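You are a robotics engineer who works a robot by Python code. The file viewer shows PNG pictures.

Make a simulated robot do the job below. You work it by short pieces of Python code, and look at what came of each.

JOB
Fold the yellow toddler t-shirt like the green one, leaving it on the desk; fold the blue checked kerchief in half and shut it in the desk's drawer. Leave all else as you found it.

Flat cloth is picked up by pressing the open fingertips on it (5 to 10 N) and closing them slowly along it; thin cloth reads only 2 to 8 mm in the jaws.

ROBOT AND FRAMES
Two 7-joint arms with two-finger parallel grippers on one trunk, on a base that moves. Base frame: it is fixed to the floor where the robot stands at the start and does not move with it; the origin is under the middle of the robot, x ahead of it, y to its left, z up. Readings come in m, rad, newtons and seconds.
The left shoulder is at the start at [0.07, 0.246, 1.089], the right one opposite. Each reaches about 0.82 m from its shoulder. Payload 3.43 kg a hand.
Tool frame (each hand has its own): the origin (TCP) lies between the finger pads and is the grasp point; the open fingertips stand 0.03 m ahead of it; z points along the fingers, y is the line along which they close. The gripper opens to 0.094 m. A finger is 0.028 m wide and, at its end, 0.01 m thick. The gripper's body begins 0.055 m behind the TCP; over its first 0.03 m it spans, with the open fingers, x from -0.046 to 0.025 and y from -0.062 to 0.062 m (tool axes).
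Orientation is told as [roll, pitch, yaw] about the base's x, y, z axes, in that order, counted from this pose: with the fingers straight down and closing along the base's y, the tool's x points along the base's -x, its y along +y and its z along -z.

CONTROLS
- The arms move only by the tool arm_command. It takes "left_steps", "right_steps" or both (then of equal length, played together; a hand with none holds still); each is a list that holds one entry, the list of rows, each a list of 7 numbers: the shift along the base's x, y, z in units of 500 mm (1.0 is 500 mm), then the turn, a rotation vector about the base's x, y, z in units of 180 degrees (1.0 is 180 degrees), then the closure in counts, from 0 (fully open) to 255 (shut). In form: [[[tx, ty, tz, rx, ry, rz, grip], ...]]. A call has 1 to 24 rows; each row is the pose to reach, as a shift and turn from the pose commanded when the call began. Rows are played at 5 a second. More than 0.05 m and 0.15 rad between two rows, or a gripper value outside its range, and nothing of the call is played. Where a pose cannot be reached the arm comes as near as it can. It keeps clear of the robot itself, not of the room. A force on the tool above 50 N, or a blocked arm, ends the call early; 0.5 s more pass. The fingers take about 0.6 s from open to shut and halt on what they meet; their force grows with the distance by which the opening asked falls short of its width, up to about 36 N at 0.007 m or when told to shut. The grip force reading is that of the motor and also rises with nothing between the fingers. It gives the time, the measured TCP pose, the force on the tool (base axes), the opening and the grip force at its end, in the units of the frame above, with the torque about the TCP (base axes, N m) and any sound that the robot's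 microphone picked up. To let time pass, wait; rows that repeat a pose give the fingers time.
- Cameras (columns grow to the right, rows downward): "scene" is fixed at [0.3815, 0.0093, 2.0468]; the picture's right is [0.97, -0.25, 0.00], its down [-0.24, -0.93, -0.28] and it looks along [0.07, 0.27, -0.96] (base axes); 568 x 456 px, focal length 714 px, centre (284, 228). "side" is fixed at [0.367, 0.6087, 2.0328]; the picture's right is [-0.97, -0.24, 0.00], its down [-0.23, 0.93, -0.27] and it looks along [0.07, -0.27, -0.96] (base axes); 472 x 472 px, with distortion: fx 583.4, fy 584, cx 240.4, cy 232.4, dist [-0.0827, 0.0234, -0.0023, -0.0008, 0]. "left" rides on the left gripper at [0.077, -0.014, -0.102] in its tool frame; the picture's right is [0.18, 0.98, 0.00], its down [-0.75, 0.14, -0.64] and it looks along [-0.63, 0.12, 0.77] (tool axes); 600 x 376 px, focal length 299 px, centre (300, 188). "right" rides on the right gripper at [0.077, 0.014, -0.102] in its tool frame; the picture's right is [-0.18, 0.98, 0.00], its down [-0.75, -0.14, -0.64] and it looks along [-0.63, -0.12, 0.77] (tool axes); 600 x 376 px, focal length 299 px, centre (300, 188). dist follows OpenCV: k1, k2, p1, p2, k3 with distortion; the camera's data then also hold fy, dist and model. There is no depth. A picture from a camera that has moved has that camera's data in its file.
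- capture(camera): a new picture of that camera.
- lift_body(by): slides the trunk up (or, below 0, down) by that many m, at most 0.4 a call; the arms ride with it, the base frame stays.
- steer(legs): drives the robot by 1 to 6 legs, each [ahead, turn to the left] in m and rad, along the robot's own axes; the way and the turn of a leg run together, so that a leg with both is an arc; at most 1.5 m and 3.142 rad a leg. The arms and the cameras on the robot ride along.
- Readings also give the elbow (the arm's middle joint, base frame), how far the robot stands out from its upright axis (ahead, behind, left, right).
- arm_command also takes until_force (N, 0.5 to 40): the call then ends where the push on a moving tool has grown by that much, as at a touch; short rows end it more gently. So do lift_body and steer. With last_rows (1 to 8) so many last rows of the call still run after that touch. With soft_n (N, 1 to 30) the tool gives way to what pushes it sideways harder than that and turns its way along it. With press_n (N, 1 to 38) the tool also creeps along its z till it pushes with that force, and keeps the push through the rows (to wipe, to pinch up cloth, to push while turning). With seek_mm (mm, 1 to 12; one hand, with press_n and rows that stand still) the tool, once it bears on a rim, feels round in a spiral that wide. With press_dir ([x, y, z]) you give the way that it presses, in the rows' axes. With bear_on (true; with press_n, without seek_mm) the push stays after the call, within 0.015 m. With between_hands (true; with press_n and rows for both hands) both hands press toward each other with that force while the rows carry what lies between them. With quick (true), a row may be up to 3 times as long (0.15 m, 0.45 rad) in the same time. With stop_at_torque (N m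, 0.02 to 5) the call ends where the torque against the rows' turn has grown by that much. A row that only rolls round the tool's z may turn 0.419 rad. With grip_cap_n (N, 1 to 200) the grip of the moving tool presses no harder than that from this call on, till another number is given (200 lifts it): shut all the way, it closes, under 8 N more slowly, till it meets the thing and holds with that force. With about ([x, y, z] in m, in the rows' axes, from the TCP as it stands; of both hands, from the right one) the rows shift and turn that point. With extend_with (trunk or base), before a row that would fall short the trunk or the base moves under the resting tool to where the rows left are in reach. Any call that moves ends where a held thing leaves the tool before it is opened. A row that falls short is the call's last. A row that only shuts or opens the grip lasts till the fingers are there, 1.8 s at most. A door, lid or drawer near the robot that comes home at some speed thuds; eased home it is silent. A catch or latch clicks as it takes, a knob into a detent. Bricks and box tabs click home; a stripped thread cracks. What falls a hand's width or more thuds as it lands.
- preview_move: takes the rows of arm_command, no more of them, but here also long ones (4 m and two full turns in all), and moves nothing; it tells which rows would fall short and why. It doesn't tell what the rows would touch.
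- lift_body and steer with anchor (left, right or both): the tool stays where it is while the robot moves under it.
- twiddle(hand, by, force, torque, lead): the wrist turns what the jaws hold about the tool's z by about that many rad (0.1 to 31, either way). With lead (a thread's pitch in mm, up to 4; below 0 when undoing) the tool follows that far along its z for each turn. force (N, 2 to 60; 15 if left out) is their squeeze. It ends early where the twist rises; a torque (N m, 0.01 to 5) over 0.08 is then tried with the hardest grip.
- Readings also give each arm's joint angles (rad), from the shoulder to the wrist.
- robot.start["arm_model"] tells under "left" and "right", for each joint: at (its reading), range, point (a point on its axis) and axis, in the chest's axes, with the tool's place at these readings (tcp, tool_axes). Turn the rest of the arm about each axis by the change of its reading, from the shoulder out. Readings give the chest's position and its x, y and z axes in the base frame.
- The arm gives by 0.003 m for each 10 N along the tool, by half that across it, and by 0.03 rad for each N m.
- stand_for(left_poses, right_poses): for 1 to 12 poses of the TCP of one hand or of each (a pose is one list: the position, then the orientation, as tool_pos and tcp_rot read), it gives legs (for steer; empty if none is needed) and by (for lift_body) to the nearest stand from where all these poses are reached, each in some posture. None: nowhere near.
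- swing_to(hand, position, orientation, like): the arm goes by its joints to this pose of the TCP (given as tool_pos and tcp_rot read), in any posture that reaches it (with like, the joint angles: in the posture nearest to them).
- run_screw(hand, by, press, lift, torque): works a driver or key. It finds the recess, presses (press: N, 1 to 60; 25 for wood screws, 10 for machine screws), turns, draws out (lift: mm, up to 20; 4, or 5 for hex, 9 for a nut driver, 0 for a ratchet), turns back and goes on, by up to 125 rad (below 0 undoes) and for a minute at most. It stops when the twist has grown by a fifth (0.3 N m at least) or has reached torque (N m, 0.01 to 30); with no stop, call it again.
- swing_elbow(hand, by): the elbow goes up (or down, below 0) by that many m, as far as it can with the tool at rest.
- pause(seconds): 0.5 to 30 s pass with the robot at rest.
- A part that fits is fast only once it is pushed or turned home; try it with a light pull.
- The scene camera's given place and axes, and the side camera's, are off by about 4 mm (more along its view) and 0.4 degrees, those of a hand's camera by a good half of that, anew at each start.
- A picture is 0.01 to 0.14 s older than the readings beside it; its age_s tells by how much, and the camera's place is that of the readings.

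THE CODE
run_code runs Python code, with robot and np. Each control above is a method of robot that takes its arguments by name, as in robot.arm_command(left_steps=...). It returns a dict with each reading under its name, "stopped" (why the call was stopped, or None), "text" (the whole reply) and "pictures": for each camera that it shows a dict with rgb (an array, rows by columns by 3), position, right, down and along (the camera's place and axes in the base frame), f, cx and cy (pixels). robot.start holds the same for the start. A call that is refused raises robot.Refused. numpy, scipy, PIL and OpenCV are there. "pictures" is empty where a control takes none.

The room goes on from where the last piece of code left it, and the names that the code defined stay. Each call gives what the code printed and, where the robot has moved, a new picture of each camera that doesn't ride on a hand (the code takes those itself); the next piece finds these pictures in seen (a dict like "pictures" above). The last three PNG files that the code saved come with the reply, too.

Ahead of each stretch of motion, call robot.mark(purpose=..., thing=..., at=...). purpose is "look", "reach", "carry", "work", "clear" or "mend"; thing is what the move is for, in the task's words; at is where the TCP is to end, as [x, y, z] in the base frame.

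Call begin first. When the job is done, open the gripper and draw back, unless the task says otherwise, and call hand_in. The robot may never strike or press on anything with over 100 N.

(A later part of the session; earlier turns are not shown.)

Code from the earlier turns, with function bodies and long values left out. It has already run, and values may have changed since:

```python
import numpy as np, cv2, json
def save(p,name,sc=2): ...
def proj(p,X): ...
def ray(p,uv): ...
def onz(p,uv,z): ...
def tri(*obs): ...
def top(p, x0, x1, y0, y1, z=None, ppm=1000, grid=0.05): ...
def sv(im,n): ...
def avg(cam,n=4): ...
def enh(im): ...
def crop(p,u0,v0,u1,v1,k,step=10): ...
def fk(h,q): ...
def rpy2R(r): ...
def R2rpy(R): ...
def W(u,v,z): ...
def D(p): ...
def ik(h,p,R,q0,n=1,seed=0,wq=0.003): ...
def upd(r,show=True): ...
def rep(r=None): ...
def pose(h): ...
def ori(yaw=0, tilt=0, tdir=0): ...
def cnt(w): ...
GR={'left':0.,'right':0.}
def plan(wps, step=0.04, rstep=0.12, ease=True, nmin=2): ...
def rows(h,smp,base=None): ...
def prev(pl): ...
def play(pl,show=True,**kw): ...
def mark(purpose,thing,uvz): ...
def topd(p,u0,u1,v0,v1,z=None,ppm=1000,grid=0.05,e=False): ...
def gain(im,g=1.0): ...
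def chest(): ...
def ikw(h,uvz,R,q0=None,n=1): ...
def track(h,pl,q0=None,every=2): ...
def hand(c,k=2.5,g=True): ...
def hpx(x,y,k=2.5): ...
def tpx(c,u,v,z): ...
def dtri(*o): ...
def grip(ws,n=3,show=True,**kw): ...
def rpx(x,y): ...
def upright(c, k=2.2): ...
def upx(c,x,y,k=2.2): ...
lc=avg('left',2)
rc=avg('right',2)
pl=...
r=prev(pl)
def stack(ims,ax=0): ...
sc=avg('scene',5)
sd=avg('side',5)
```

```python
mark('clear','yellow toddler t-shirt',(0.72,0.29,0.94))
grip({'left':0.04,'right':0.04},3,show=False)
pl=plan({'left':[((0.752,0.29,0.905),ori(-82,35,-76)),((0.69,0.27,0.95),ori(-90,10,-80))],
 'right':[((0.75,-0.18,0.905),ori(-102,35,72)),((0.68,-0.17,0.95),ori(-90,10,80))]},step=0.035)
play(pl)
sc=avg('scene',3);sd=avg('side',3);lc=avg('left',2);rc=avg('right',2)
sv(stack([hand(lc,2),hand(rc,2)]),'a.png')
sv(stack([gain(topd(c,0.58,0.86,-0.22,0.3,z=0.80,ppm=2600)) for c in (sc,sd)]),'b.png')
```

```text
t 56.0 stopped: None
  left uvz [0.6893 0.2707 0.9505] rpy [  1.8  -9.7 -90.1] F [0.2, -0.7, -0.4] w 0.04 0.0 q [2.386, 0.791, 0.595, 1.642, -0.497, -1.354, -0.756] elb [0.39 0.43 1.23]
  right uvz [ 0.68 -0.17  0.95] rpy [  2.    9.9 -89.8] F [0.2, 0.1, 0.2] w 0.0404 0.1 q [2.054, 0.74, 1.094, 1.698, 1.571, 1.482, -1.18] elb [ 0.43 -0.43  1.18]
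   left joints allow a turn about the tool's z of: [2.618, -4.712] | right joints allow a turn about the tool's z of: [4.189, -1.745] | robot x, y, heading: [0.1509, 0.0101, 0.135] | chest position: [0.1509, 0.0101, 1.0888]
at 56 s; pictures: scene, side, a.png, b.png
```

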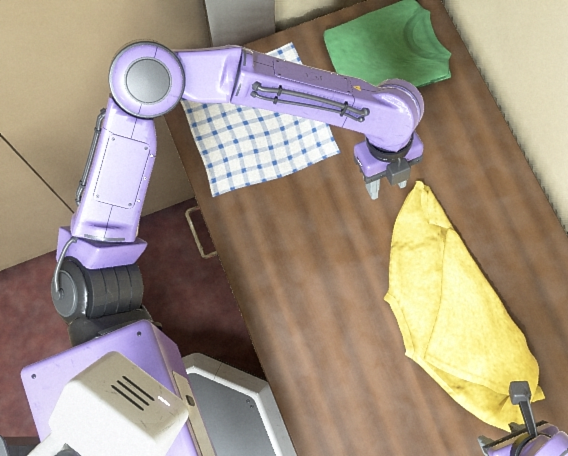

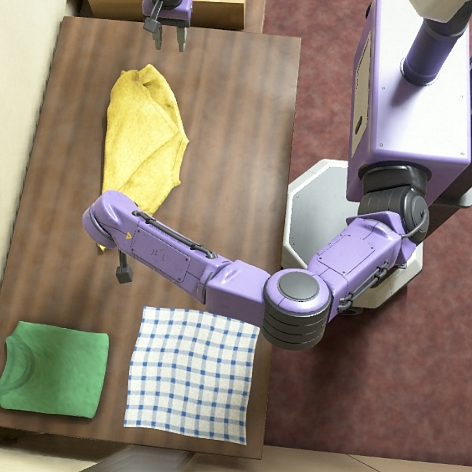

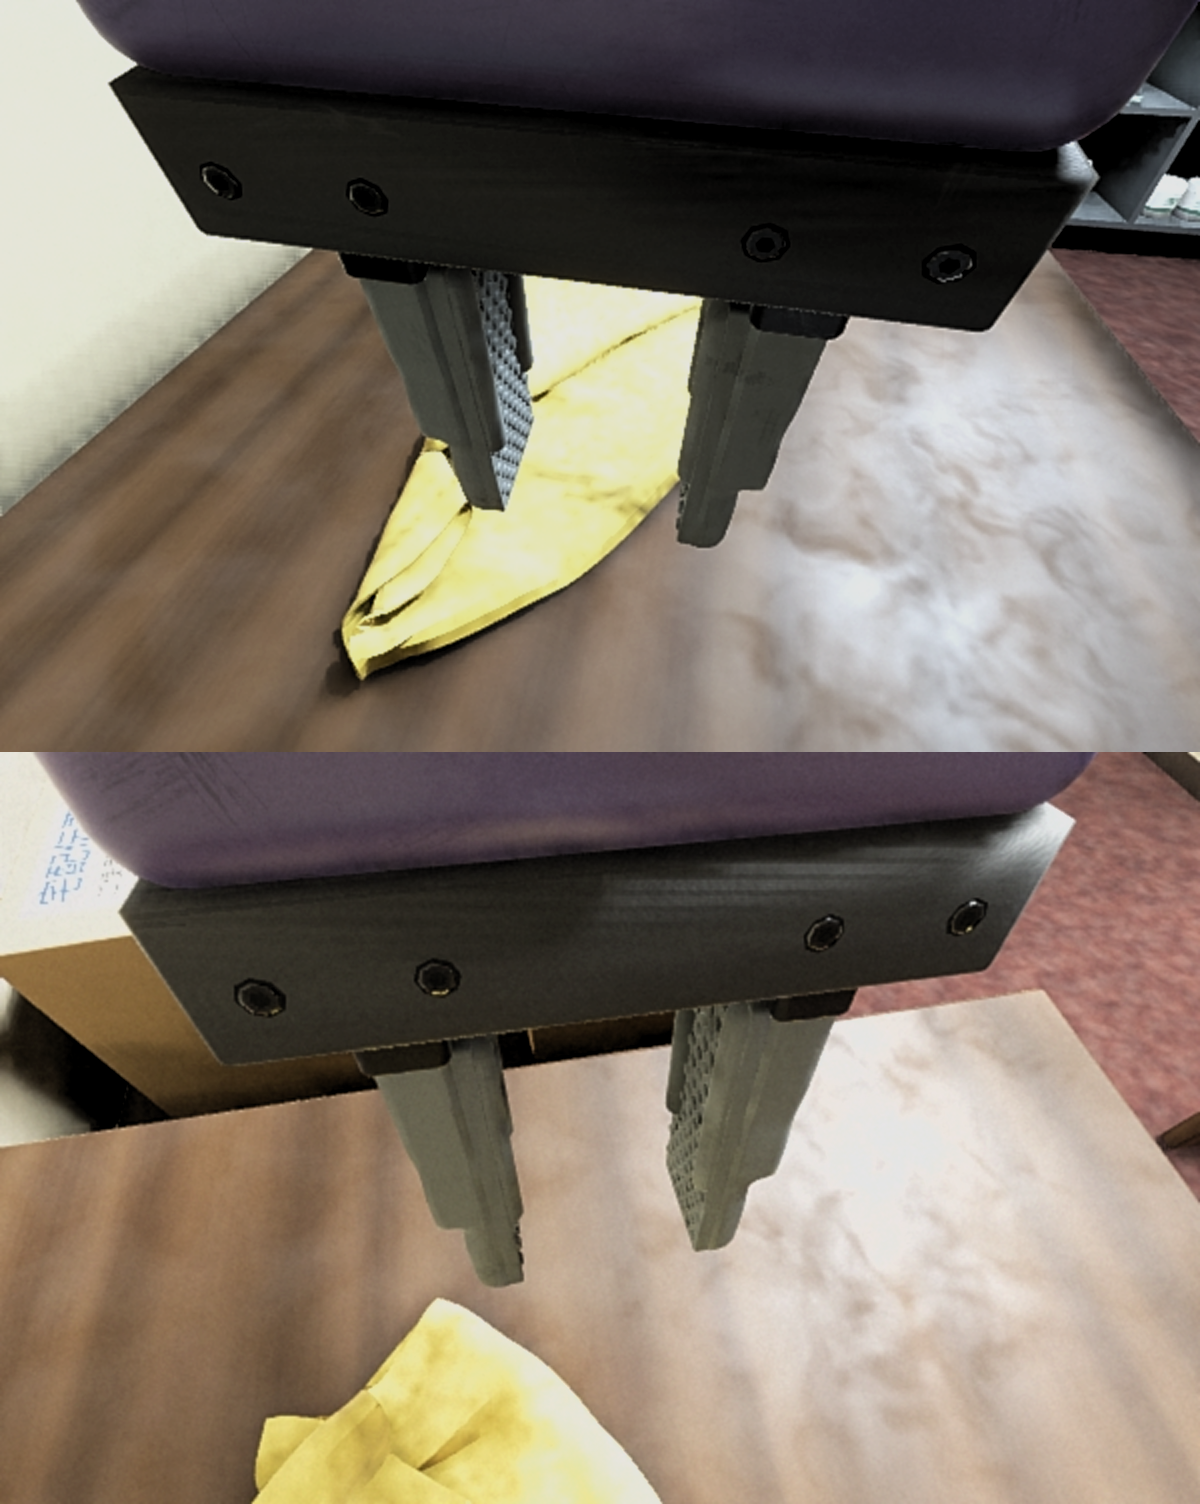

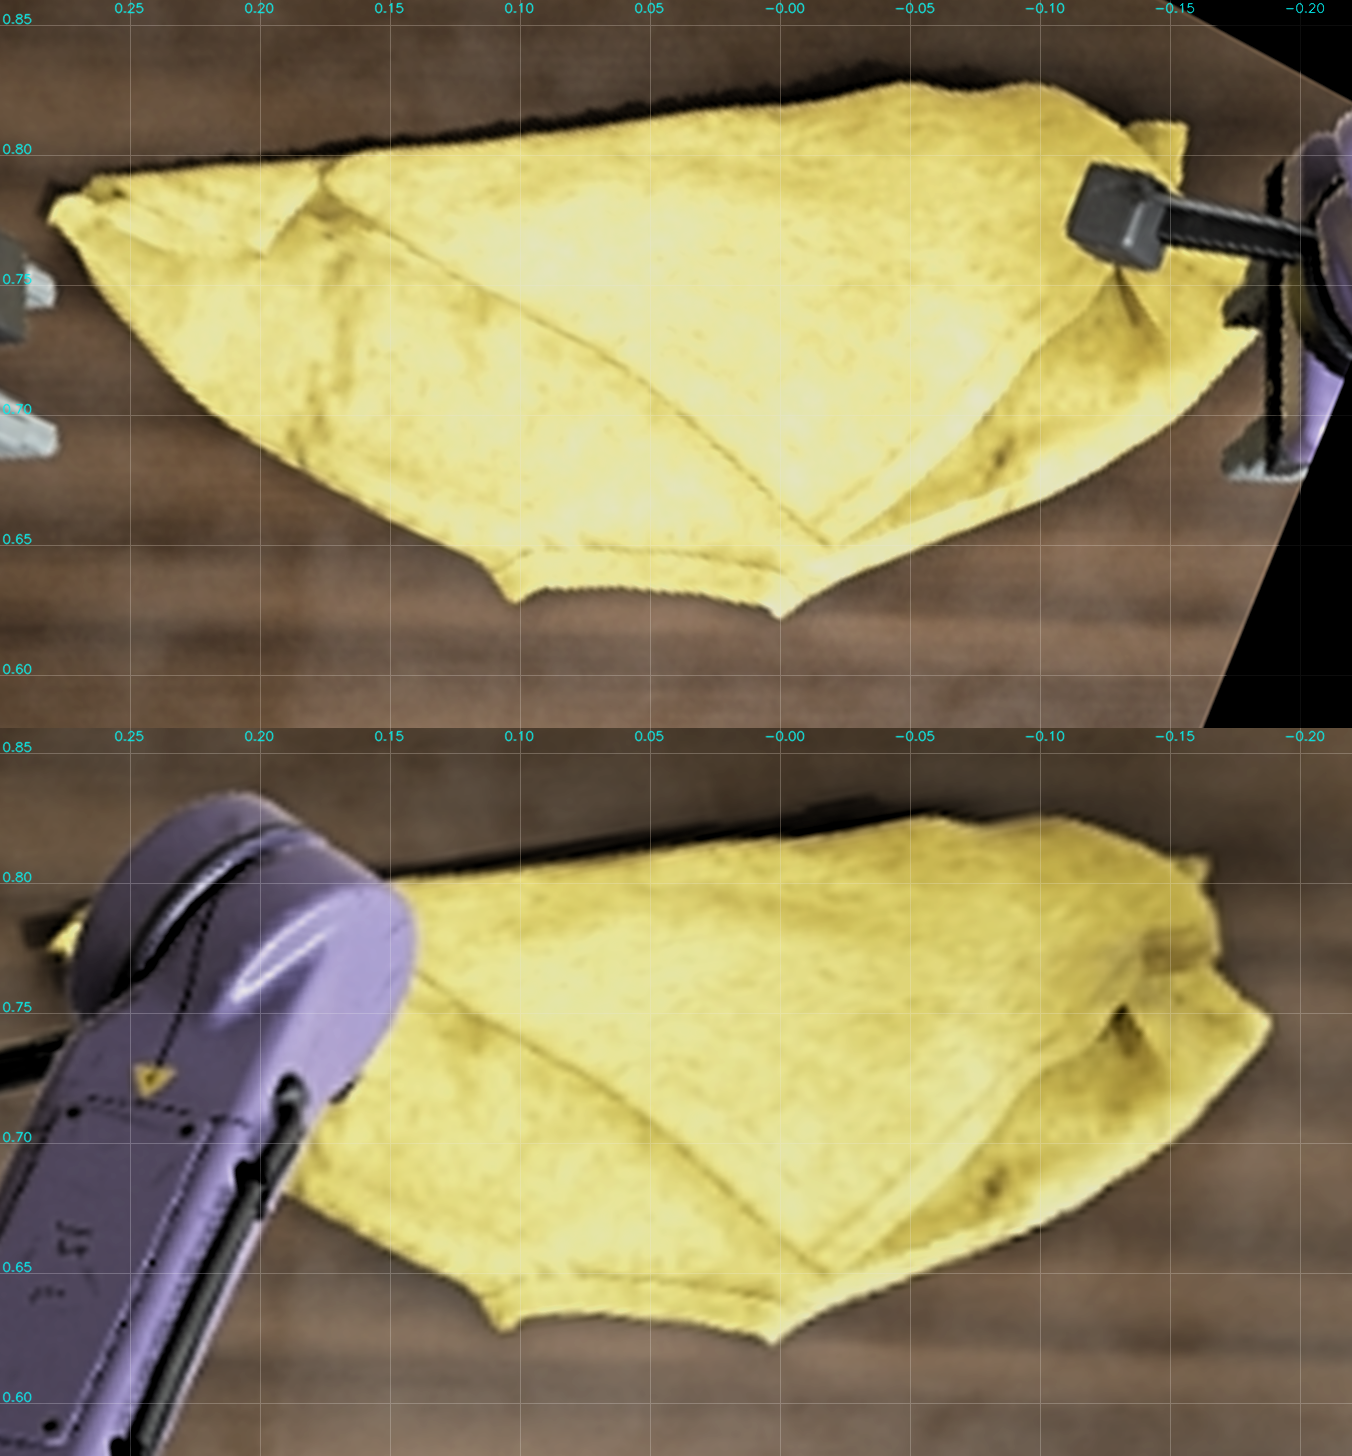

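```python
mark('reach','yellow toddler t-shirt',(0.707,0.203,0.87))
pl=plan({'left':[((0.707,0.203,0.87),ori(-90),0.032)],'right':[((0.684,-0.102,0.87),ori(-90),0.032)]},step=0.03)
play(pl)
lc=avg('left',2);rc=avg('right',2)
sv(stack([gain(topd(lc,0.62,0.8,0.1,0.3,z=0.805,ppm=3500,grid=0.02)),gain(topd(rc,0.62,0.8,-0.2,0.0,z=0.805,ppm=3500,grid=0.02))],1),'a.png')
sv(stack([hand(lc,2),hand(rc,2)]),'b.png')
```

```text
t 57.6 stopped: None
  left uvz [0.7071 0.2026 0.87  ] rpy [ -0.   -0.1 -90.2] F [0.4, 0.3, 0.6] w 0.033 0.0 q [2.168, 0.483, 0.613, 1.548, -0.6, -1.208, -0.623] elb [0.45 0.36 1.22]
  right uvz [ 0.683  -0.1022  0.87  ] rpy [ -0.3   0.1 -90.1] F [0.2, -0.3, 0.7] w 0.0333 0.2 q [1.909, 0.421, 1.049, 1.546, 1.499, 1.445, -1.005] elb [ 0.48 -0.35  1.17]
   left joints allow a turn about the tool's z of: [2.618, -4.538] | right joints allow a turn about the tool's z of: [4.014, -1.92] | robot x, y, heading: [0.1509, 0.0101, 0.135] | chest position: [0.1506, 0.0097, 1.0889]
at 58 s; pictures: scene, side, a.png, b.png
```

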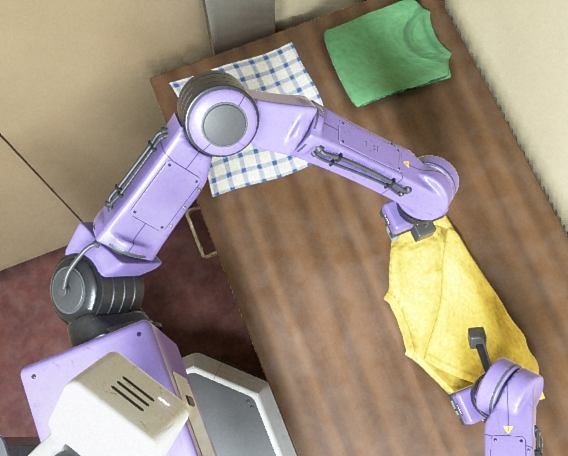

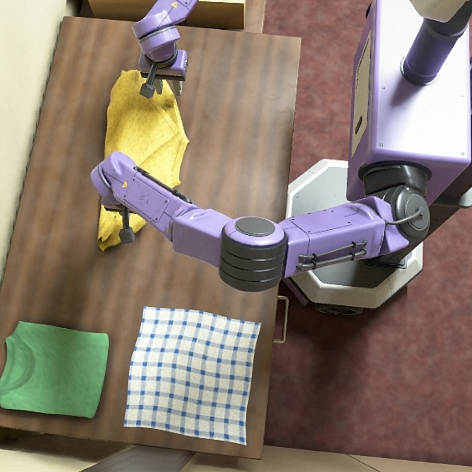

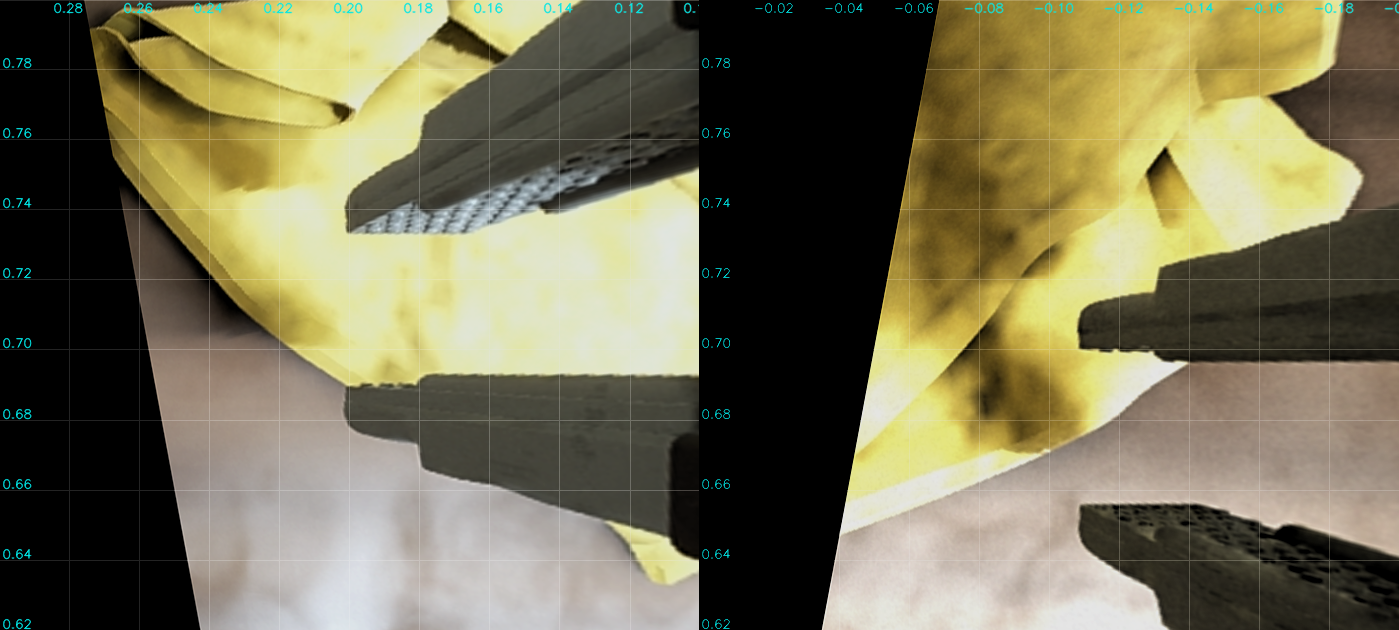

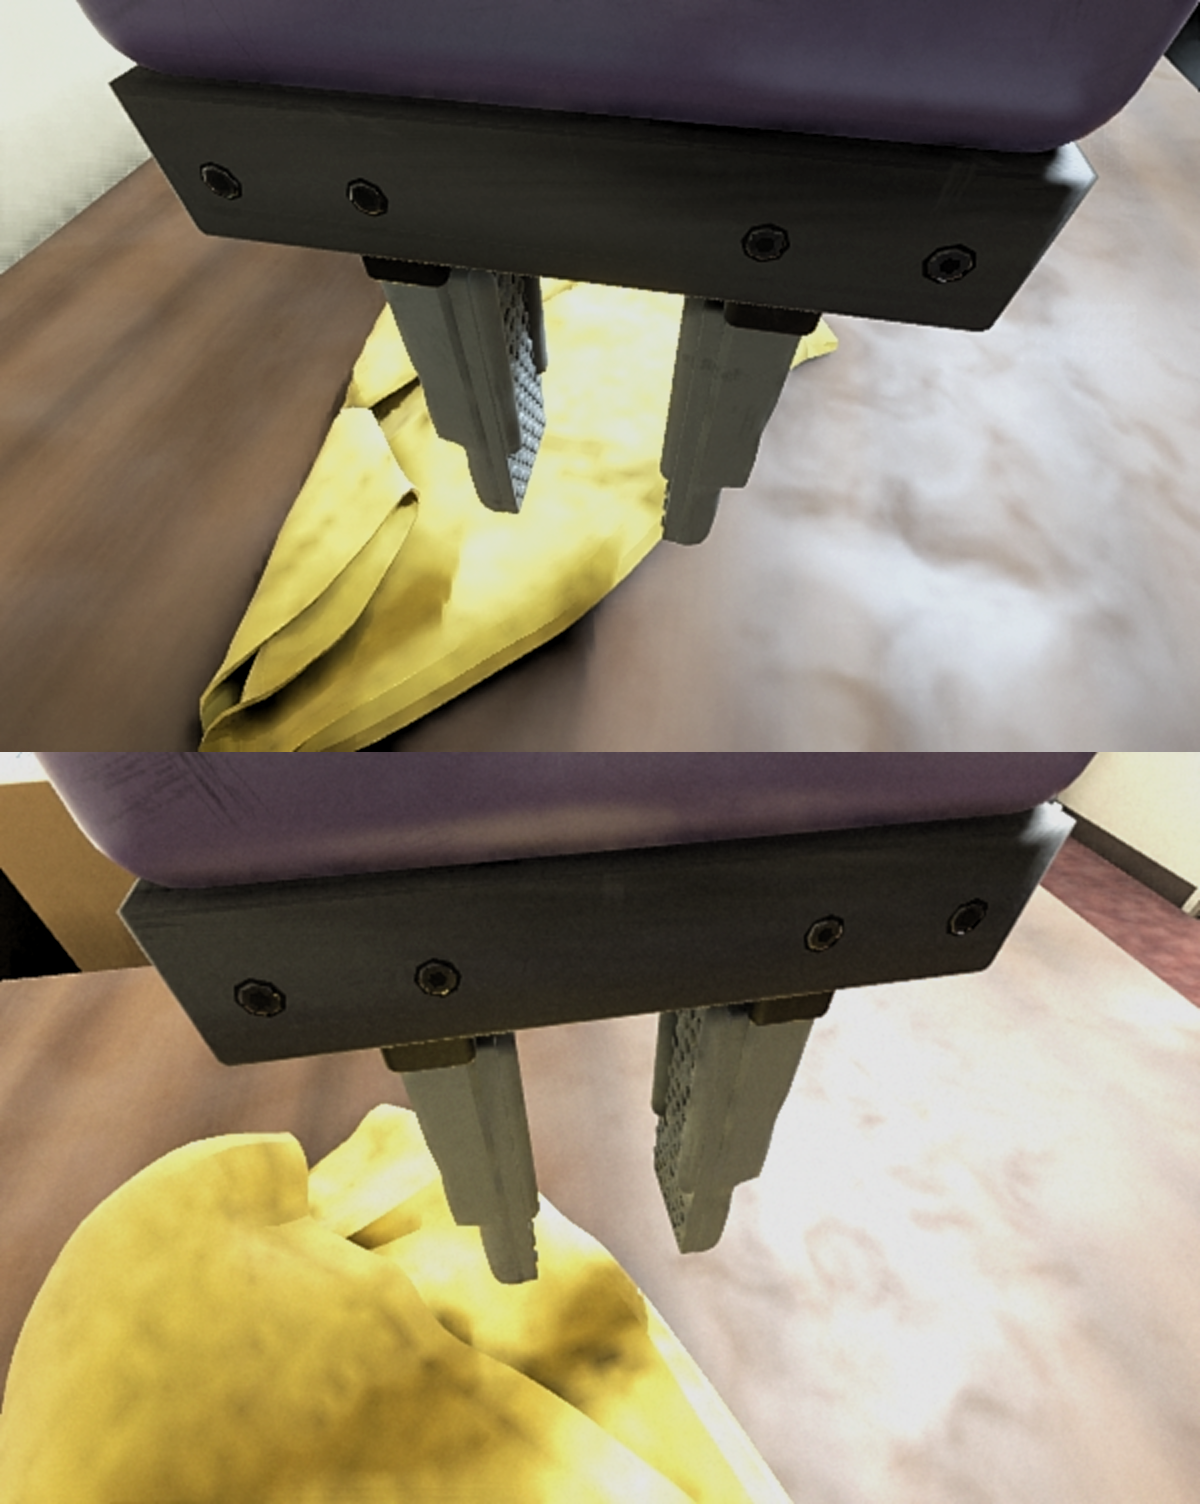

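```python
pl=plan({'left':[((0.709,0.203,0.818),ori(-90))],'right':[((0.686,-0.104,0.818),ori(-90))]},step=0.008,ease=False)
play(pl,until_force=4)
```

```text
t 60.0 stopped: stopped in row 7 (left hand): the force on the tool changed by as much as was asked; the commanded pose now lies on the row's line, as far along as the tool got
  left uvz [0.7086 0.2024 0.833 ] rpy [  0.2  -0.2 -90.2] F [0.6, -0.3, 1.2] w 0.029 0.0 q [2.093, 0.459, 0.593, 1.524, -0.646, -1.119, -0.648] elb [0.46 0.35 1.2 ]
  right uvz [ 0.6857 -0.1037  0.833 ] rpy [  0.2   0.1 -89.9] F [-0.3, 0.0, 1.0] w 0.0304 0.1 q [1.838, 0.408, 1.03, 1.522, 1.47, 1.374, -0.97] elb [ 0.49 -0.35  1.15]
   left joints allow a turn about the tool's z of: [2.618, -4.538] | right joints allow a turn about the tool's z of: [4.014, -1.92] | robot x, y, heading: [0.1509, 0.0101, 0.135] | chest position: [0.1501, 0.0096, 1.0887] | stopped in row 7 (left hand): the force on the tool changed by as much as was asked; the commanded pose now lies on the row's line, as far along as the tool got
at 60 s; pictures: scene, side
```

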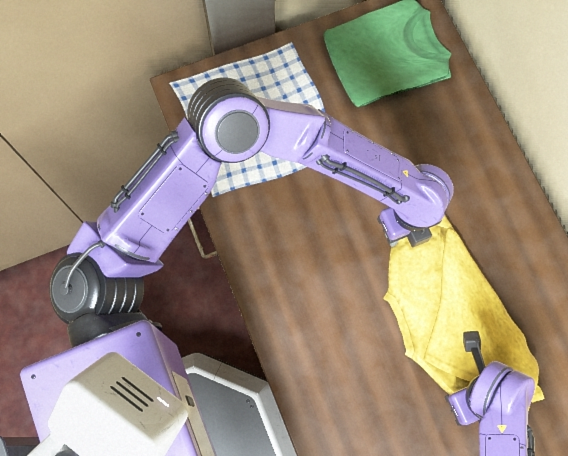

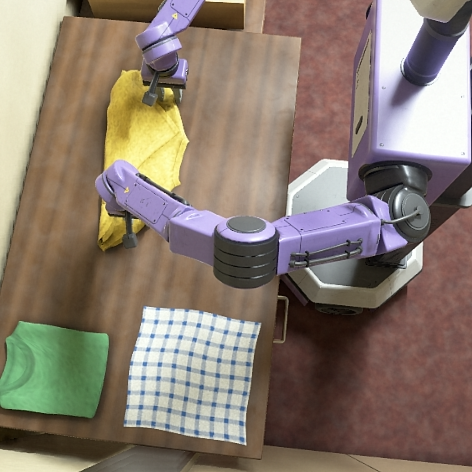

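```python
def pinch(hs,n=6,hold=3,f=7,show=True):
    a={}
    for h in hs:
        g=np.r_[[GR[h]]*hold,np.linspace(GR[h],255,n+1)[1:]]
        a[h+'_steps']=[[[0,0,0,0,0,0,float(round(x))] for x in g]]; GR[h]=255.
    return upd(robot.arm_command(**a,press_n=f),show)
mark('work','yellow toddler t-shirt',(0.709,0.203,0.83))
pinch(['left','right'])
lc=avg('left',1);rc=avg('right',1)
sv(stack([hand(lc,2),hand(rc,2)]),'b.png')
```

```text
t 63.2 stopped: None
  left uvz [0.7083 0.2023 0.8325] rpy [  0.3   0.  -90.1] F [-0.4, -0.3, 8.5] w 0.003 36.0 q [2.091, 0.454, 0.59, 1.522, -0.648, -1.115, -0.646] elb [0.46 0.35 1.2 ]
  right uvz [ 0.6854 -0.1037  0.8325] rpy [  0.2   0.3 -89.7] F [0.8, 0.5, 5.8] w 0.0027 35.5 q [1.834, 0.408, 1.031, 1.52, 1.47, 1.37, -0.979] elb [ 0.49 -0.35  1.15]
   left joints allow a turn about the tool's z of: [2.618, -4.538] | right joints allow a turn about the tool's z of: [4.014, -1.92] | robot x, y, heading: [0.1509, 0.0101, 0.135] | chest position: [0.1493, 0.0093, 1.0889]
at 64 s; pictures: scene, side, b.png
```

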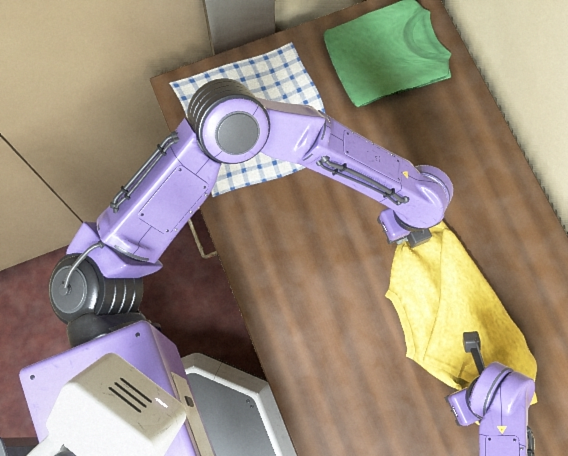

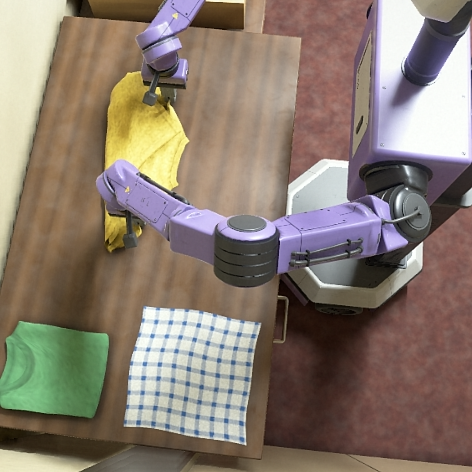

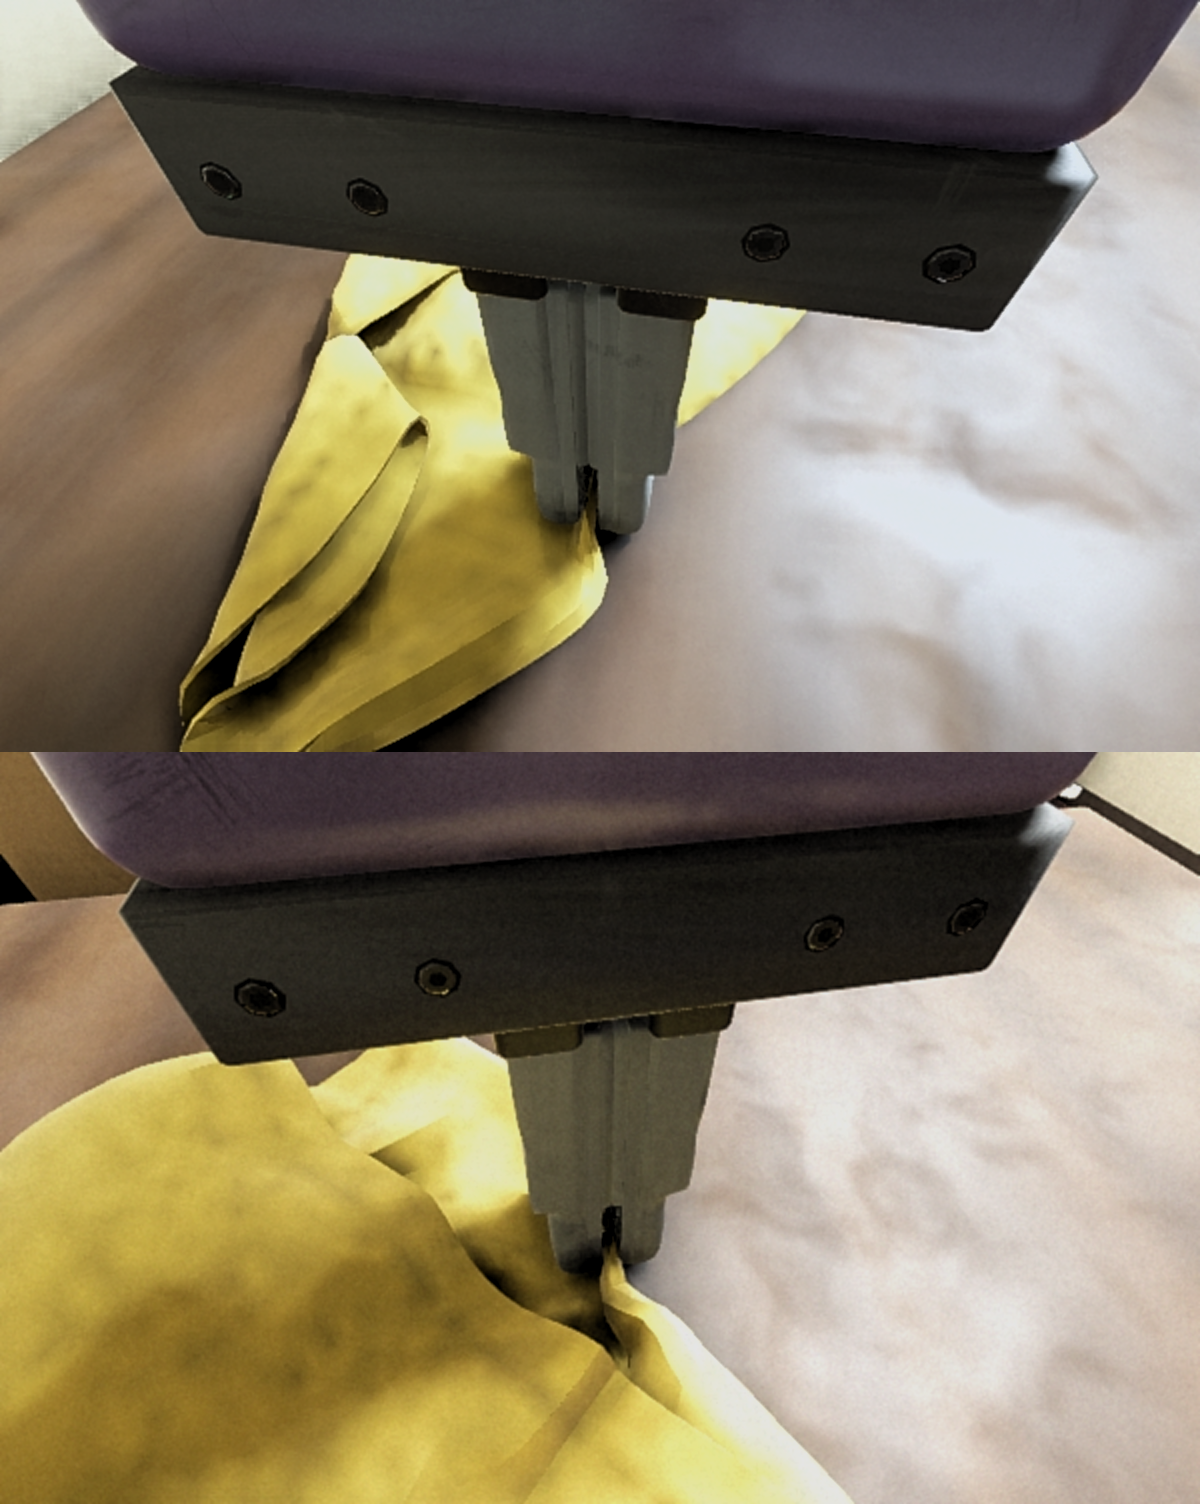

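```python
pl=plan({'left':[((0.715,0.195,0.92),ori(-90,5,0)),((0.75,0.17,1.13),ori(-90,25,0)),((0.78,0.155,1.28),ori(-90,45,0))],
 'right':[((0.70,-0.111,0.92),ori(-90,5,0)),((0.75,-0.136,1.13),ori(-90,25,0)),((0.78,-0.151,1.28),ori(-90,45,0))]},step=0.03)
print(track('left',pl['left']),track('right',pl['right'])); r=prev(pl)
if 'every row' in r['text']:
    mark('carry','yellow toddler t-shirt',(0.78,0.155,1.28))
    play(pl)
    sc=avg('scene',3);sd=avg('side',3);lc=avg('left',2);rc=avg('right',2)
    sv(stack([hand(lc,2),hand(rc,2)]),'a.png')
    sv(stack([gain(crop(sc,320,120,568,456,3,20)),gain(crop(sd,0,0,260,336,3,20))],1),'b.png')
```

```text
(0.0, array([ 2.68,  0.35,  0.79,  1.24, -0.65, -1.28, -0.58]), array([0.36, 0.31, 1.33])) (0.0, array([ 2.46,  0.42,  1.17,  1.22,  1.35,  1.52, -1.27]), array([ 0.4 , -0.35,  1.3 ]))
18 rows; preview: every row is in reach
t 68.7 stopped: None
  left uvz [0.7801 0.1553 1.2764] rpy [ 44.7   0.1 -90.2] F [-0.2, 1.0, -2.9] w 0.0029 36.1 q [2.684, 0.351, 0.787, 1.258, -0.651, -1.279, -0.579] elb [0.36 0.32 1.33]
  right uvz [ 0.7808 -0.1514  1.2768] rpy [ 44.7  -0.2 -90.2] F [-1.9, -0.7, -2.0] w 0.0027 36.3 q [2.463, 0.421, 1.176, 1.225, 1.34, 1.529, -1.265] elb [ 0.4  -0.35  1.3 ]
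   left joints allow a turn about the tool's z of: [2.618, -4.363] | right joints allow a turn about the tool's z of: [4.363, -1.745] | robot x, y, heading: [0.1509, 0.0101, 0.135] | chest position: [0.1508, 0.0097, 1.0889]
at 70 s; pictures: scene, side, a.png, b.png
```

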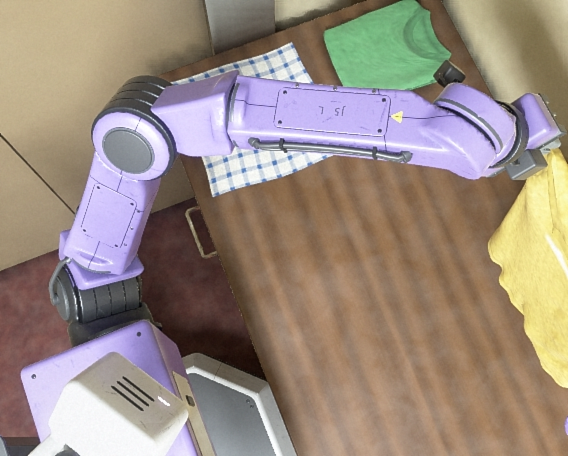

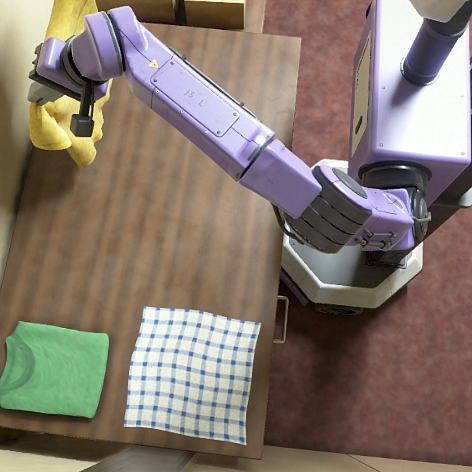

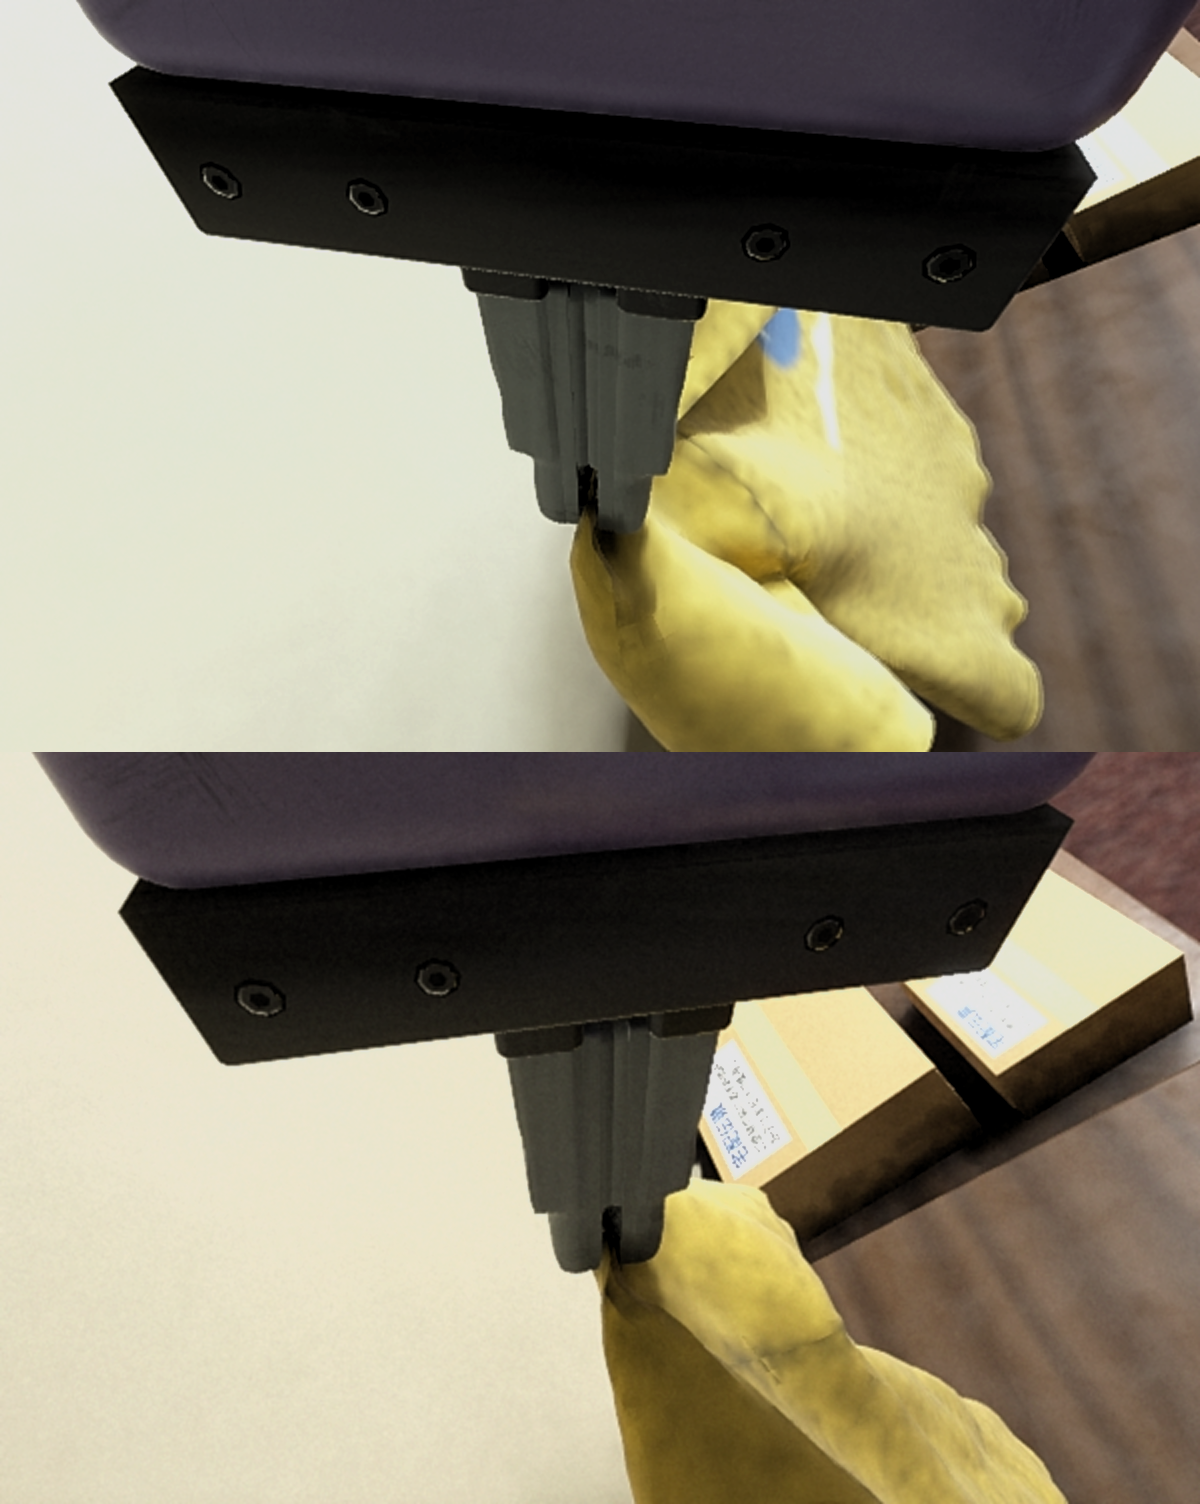

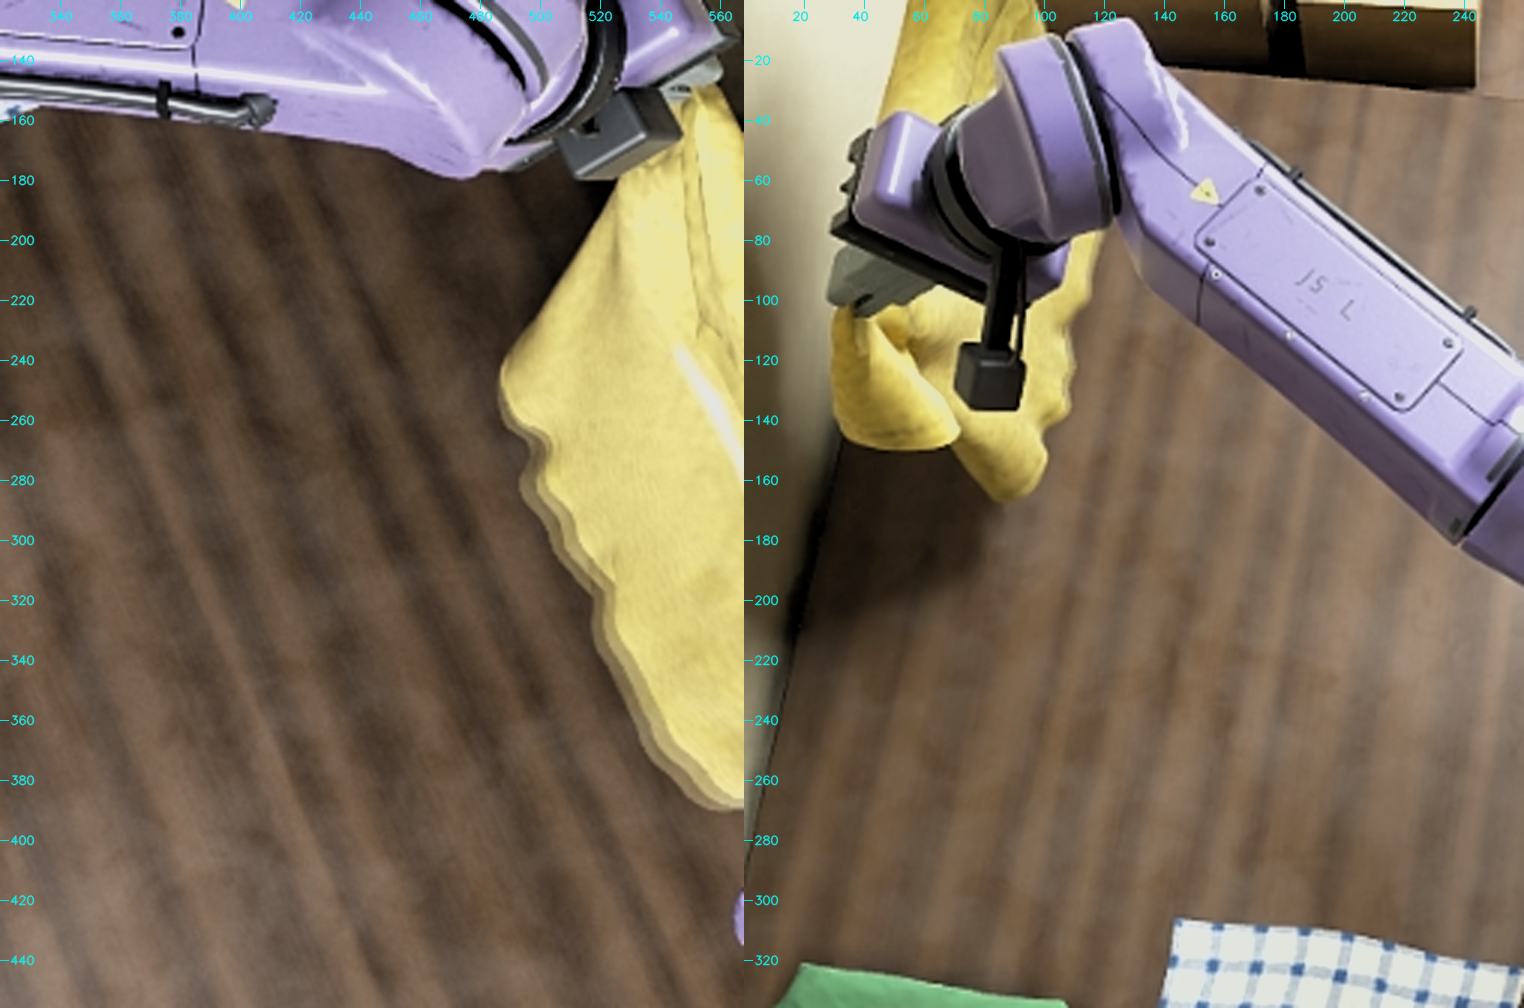

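```python
sc=avg('scene',1);sd=avg('side',1)
print(dtri((sc,(489,246)),(sd,(90,166))))
def tipwp(u,v,z,R): return (tuple(D(W(u,v,z)-0.03*R[:,2])),R)
way=[(0.89,1.24,55),(0.875,1.17,50),(0.78,1.07,38),(0.66,0.95,22),(0.55,0.85,8),(0.49,0.812,0)]
pl=plan({h:[tipwp(u,v,z,ori(-90,t,0)) for u,z,t in way] for h,v in (('left',0.153),('right',-0.153))},step=0.025)
print(track('left',pl['left']),track('right',pl['right'])); r=prev(pl)
```

```text
(array([0.8206, 0.1113, 0.8624]), [[-0.0, 0.0], [-0.0, 0.0]])
(0.0, array([ 2.54,  0.39,  0.43,  2.39, -0.95, -0.71, -0.16]), array([0.4 , 0.34, 1.3 ])) (0.0, array([ 2.06,  0.8 ,  0.9 ,  2.36,  1.23,  1.33, -0.5 ]), array([ 0.42, -0.45,  1.18]))
31 rows; preview: every row is in reach
at 71 s; pictures: scene, side
```

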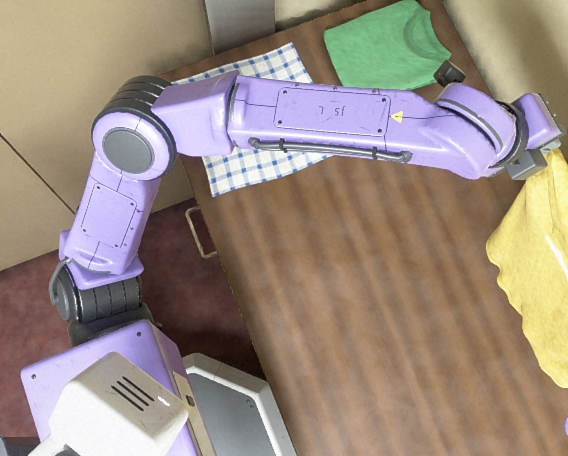

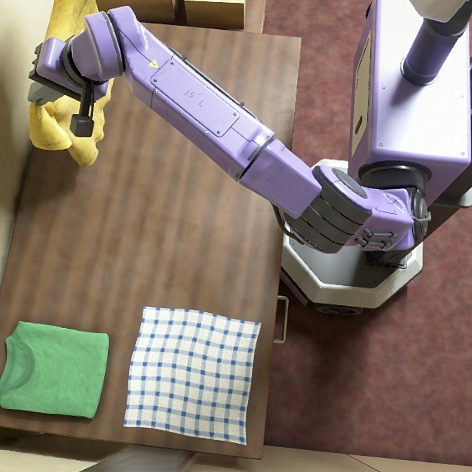

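```python
way=[(0.89,1.235,55),(0.882,1.19,52),(0.78,1.075,38),(0.66,0.955,22),(0.545,0.852,6),(0.475,0.812,-4)]
pl=plan({h:[tipwp(u,v,z,ori(-90,t,0)) for u,z,t in way] for h,v in (('left',0.153),('right',-0.153))},step=0.026)
r=prev(pl)
if 'every row' in r['text']:
    mark('carry','yellow toddler t-shirt',(0.477,0.153,0.842))
    play({h:v[:7] for h,v in pl.items()},show=False); play({h:v[7:] for h,v in pl.items()})
    sc=avg('scene',3);sd=avg('side',3);lc=avg('left',2);rc=avg('right',2)
    sv(stack([hand(lc,2),hand(rc,2)]),'a.png')
    sv(stack([gain(topd(c,0.38,0.95,-0.3,0.3,z=0.80,ppm=1300)) for c in (sc,sd)],1),'b.png')
```

```text
30 rows; preview: every row is in reach
t 78.0 stopped: None
  left uvz [0.4767 0.1524 0.8423] rpy [ -3.8   0.1 -89.8] F [-0.1, -0.5, 0.5] w 0.0027 35.9 q [2.519, 0.431, 0.454, 2.391, -0.88, -0.784, -0.182] elb [0.4  0.35 1.29]
  right uvz [ 0.4764 -0.1536  0.842 ] rpy [ -4.   -0.2 -90.2] F [0.3, -0.2, 0.5] w 0.0025 35.7 q [2.059, 0.805, 0.902, 2.365, 1.297, 1.346, -0.539] elb [ 0.42 -0.45  1.18]
   left joints allow a turn about the tool's z of: [3.142, -3.84] | right joints allow a turn about the tool's z of: [3.665, -2.443] | robot x, y, heading: [0.1509, 0.0101, 0.135] | chest position: [0.1505, 0.0097, 1.0886]
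at 78 s; pictures: scene, side, a.png, b.png
```

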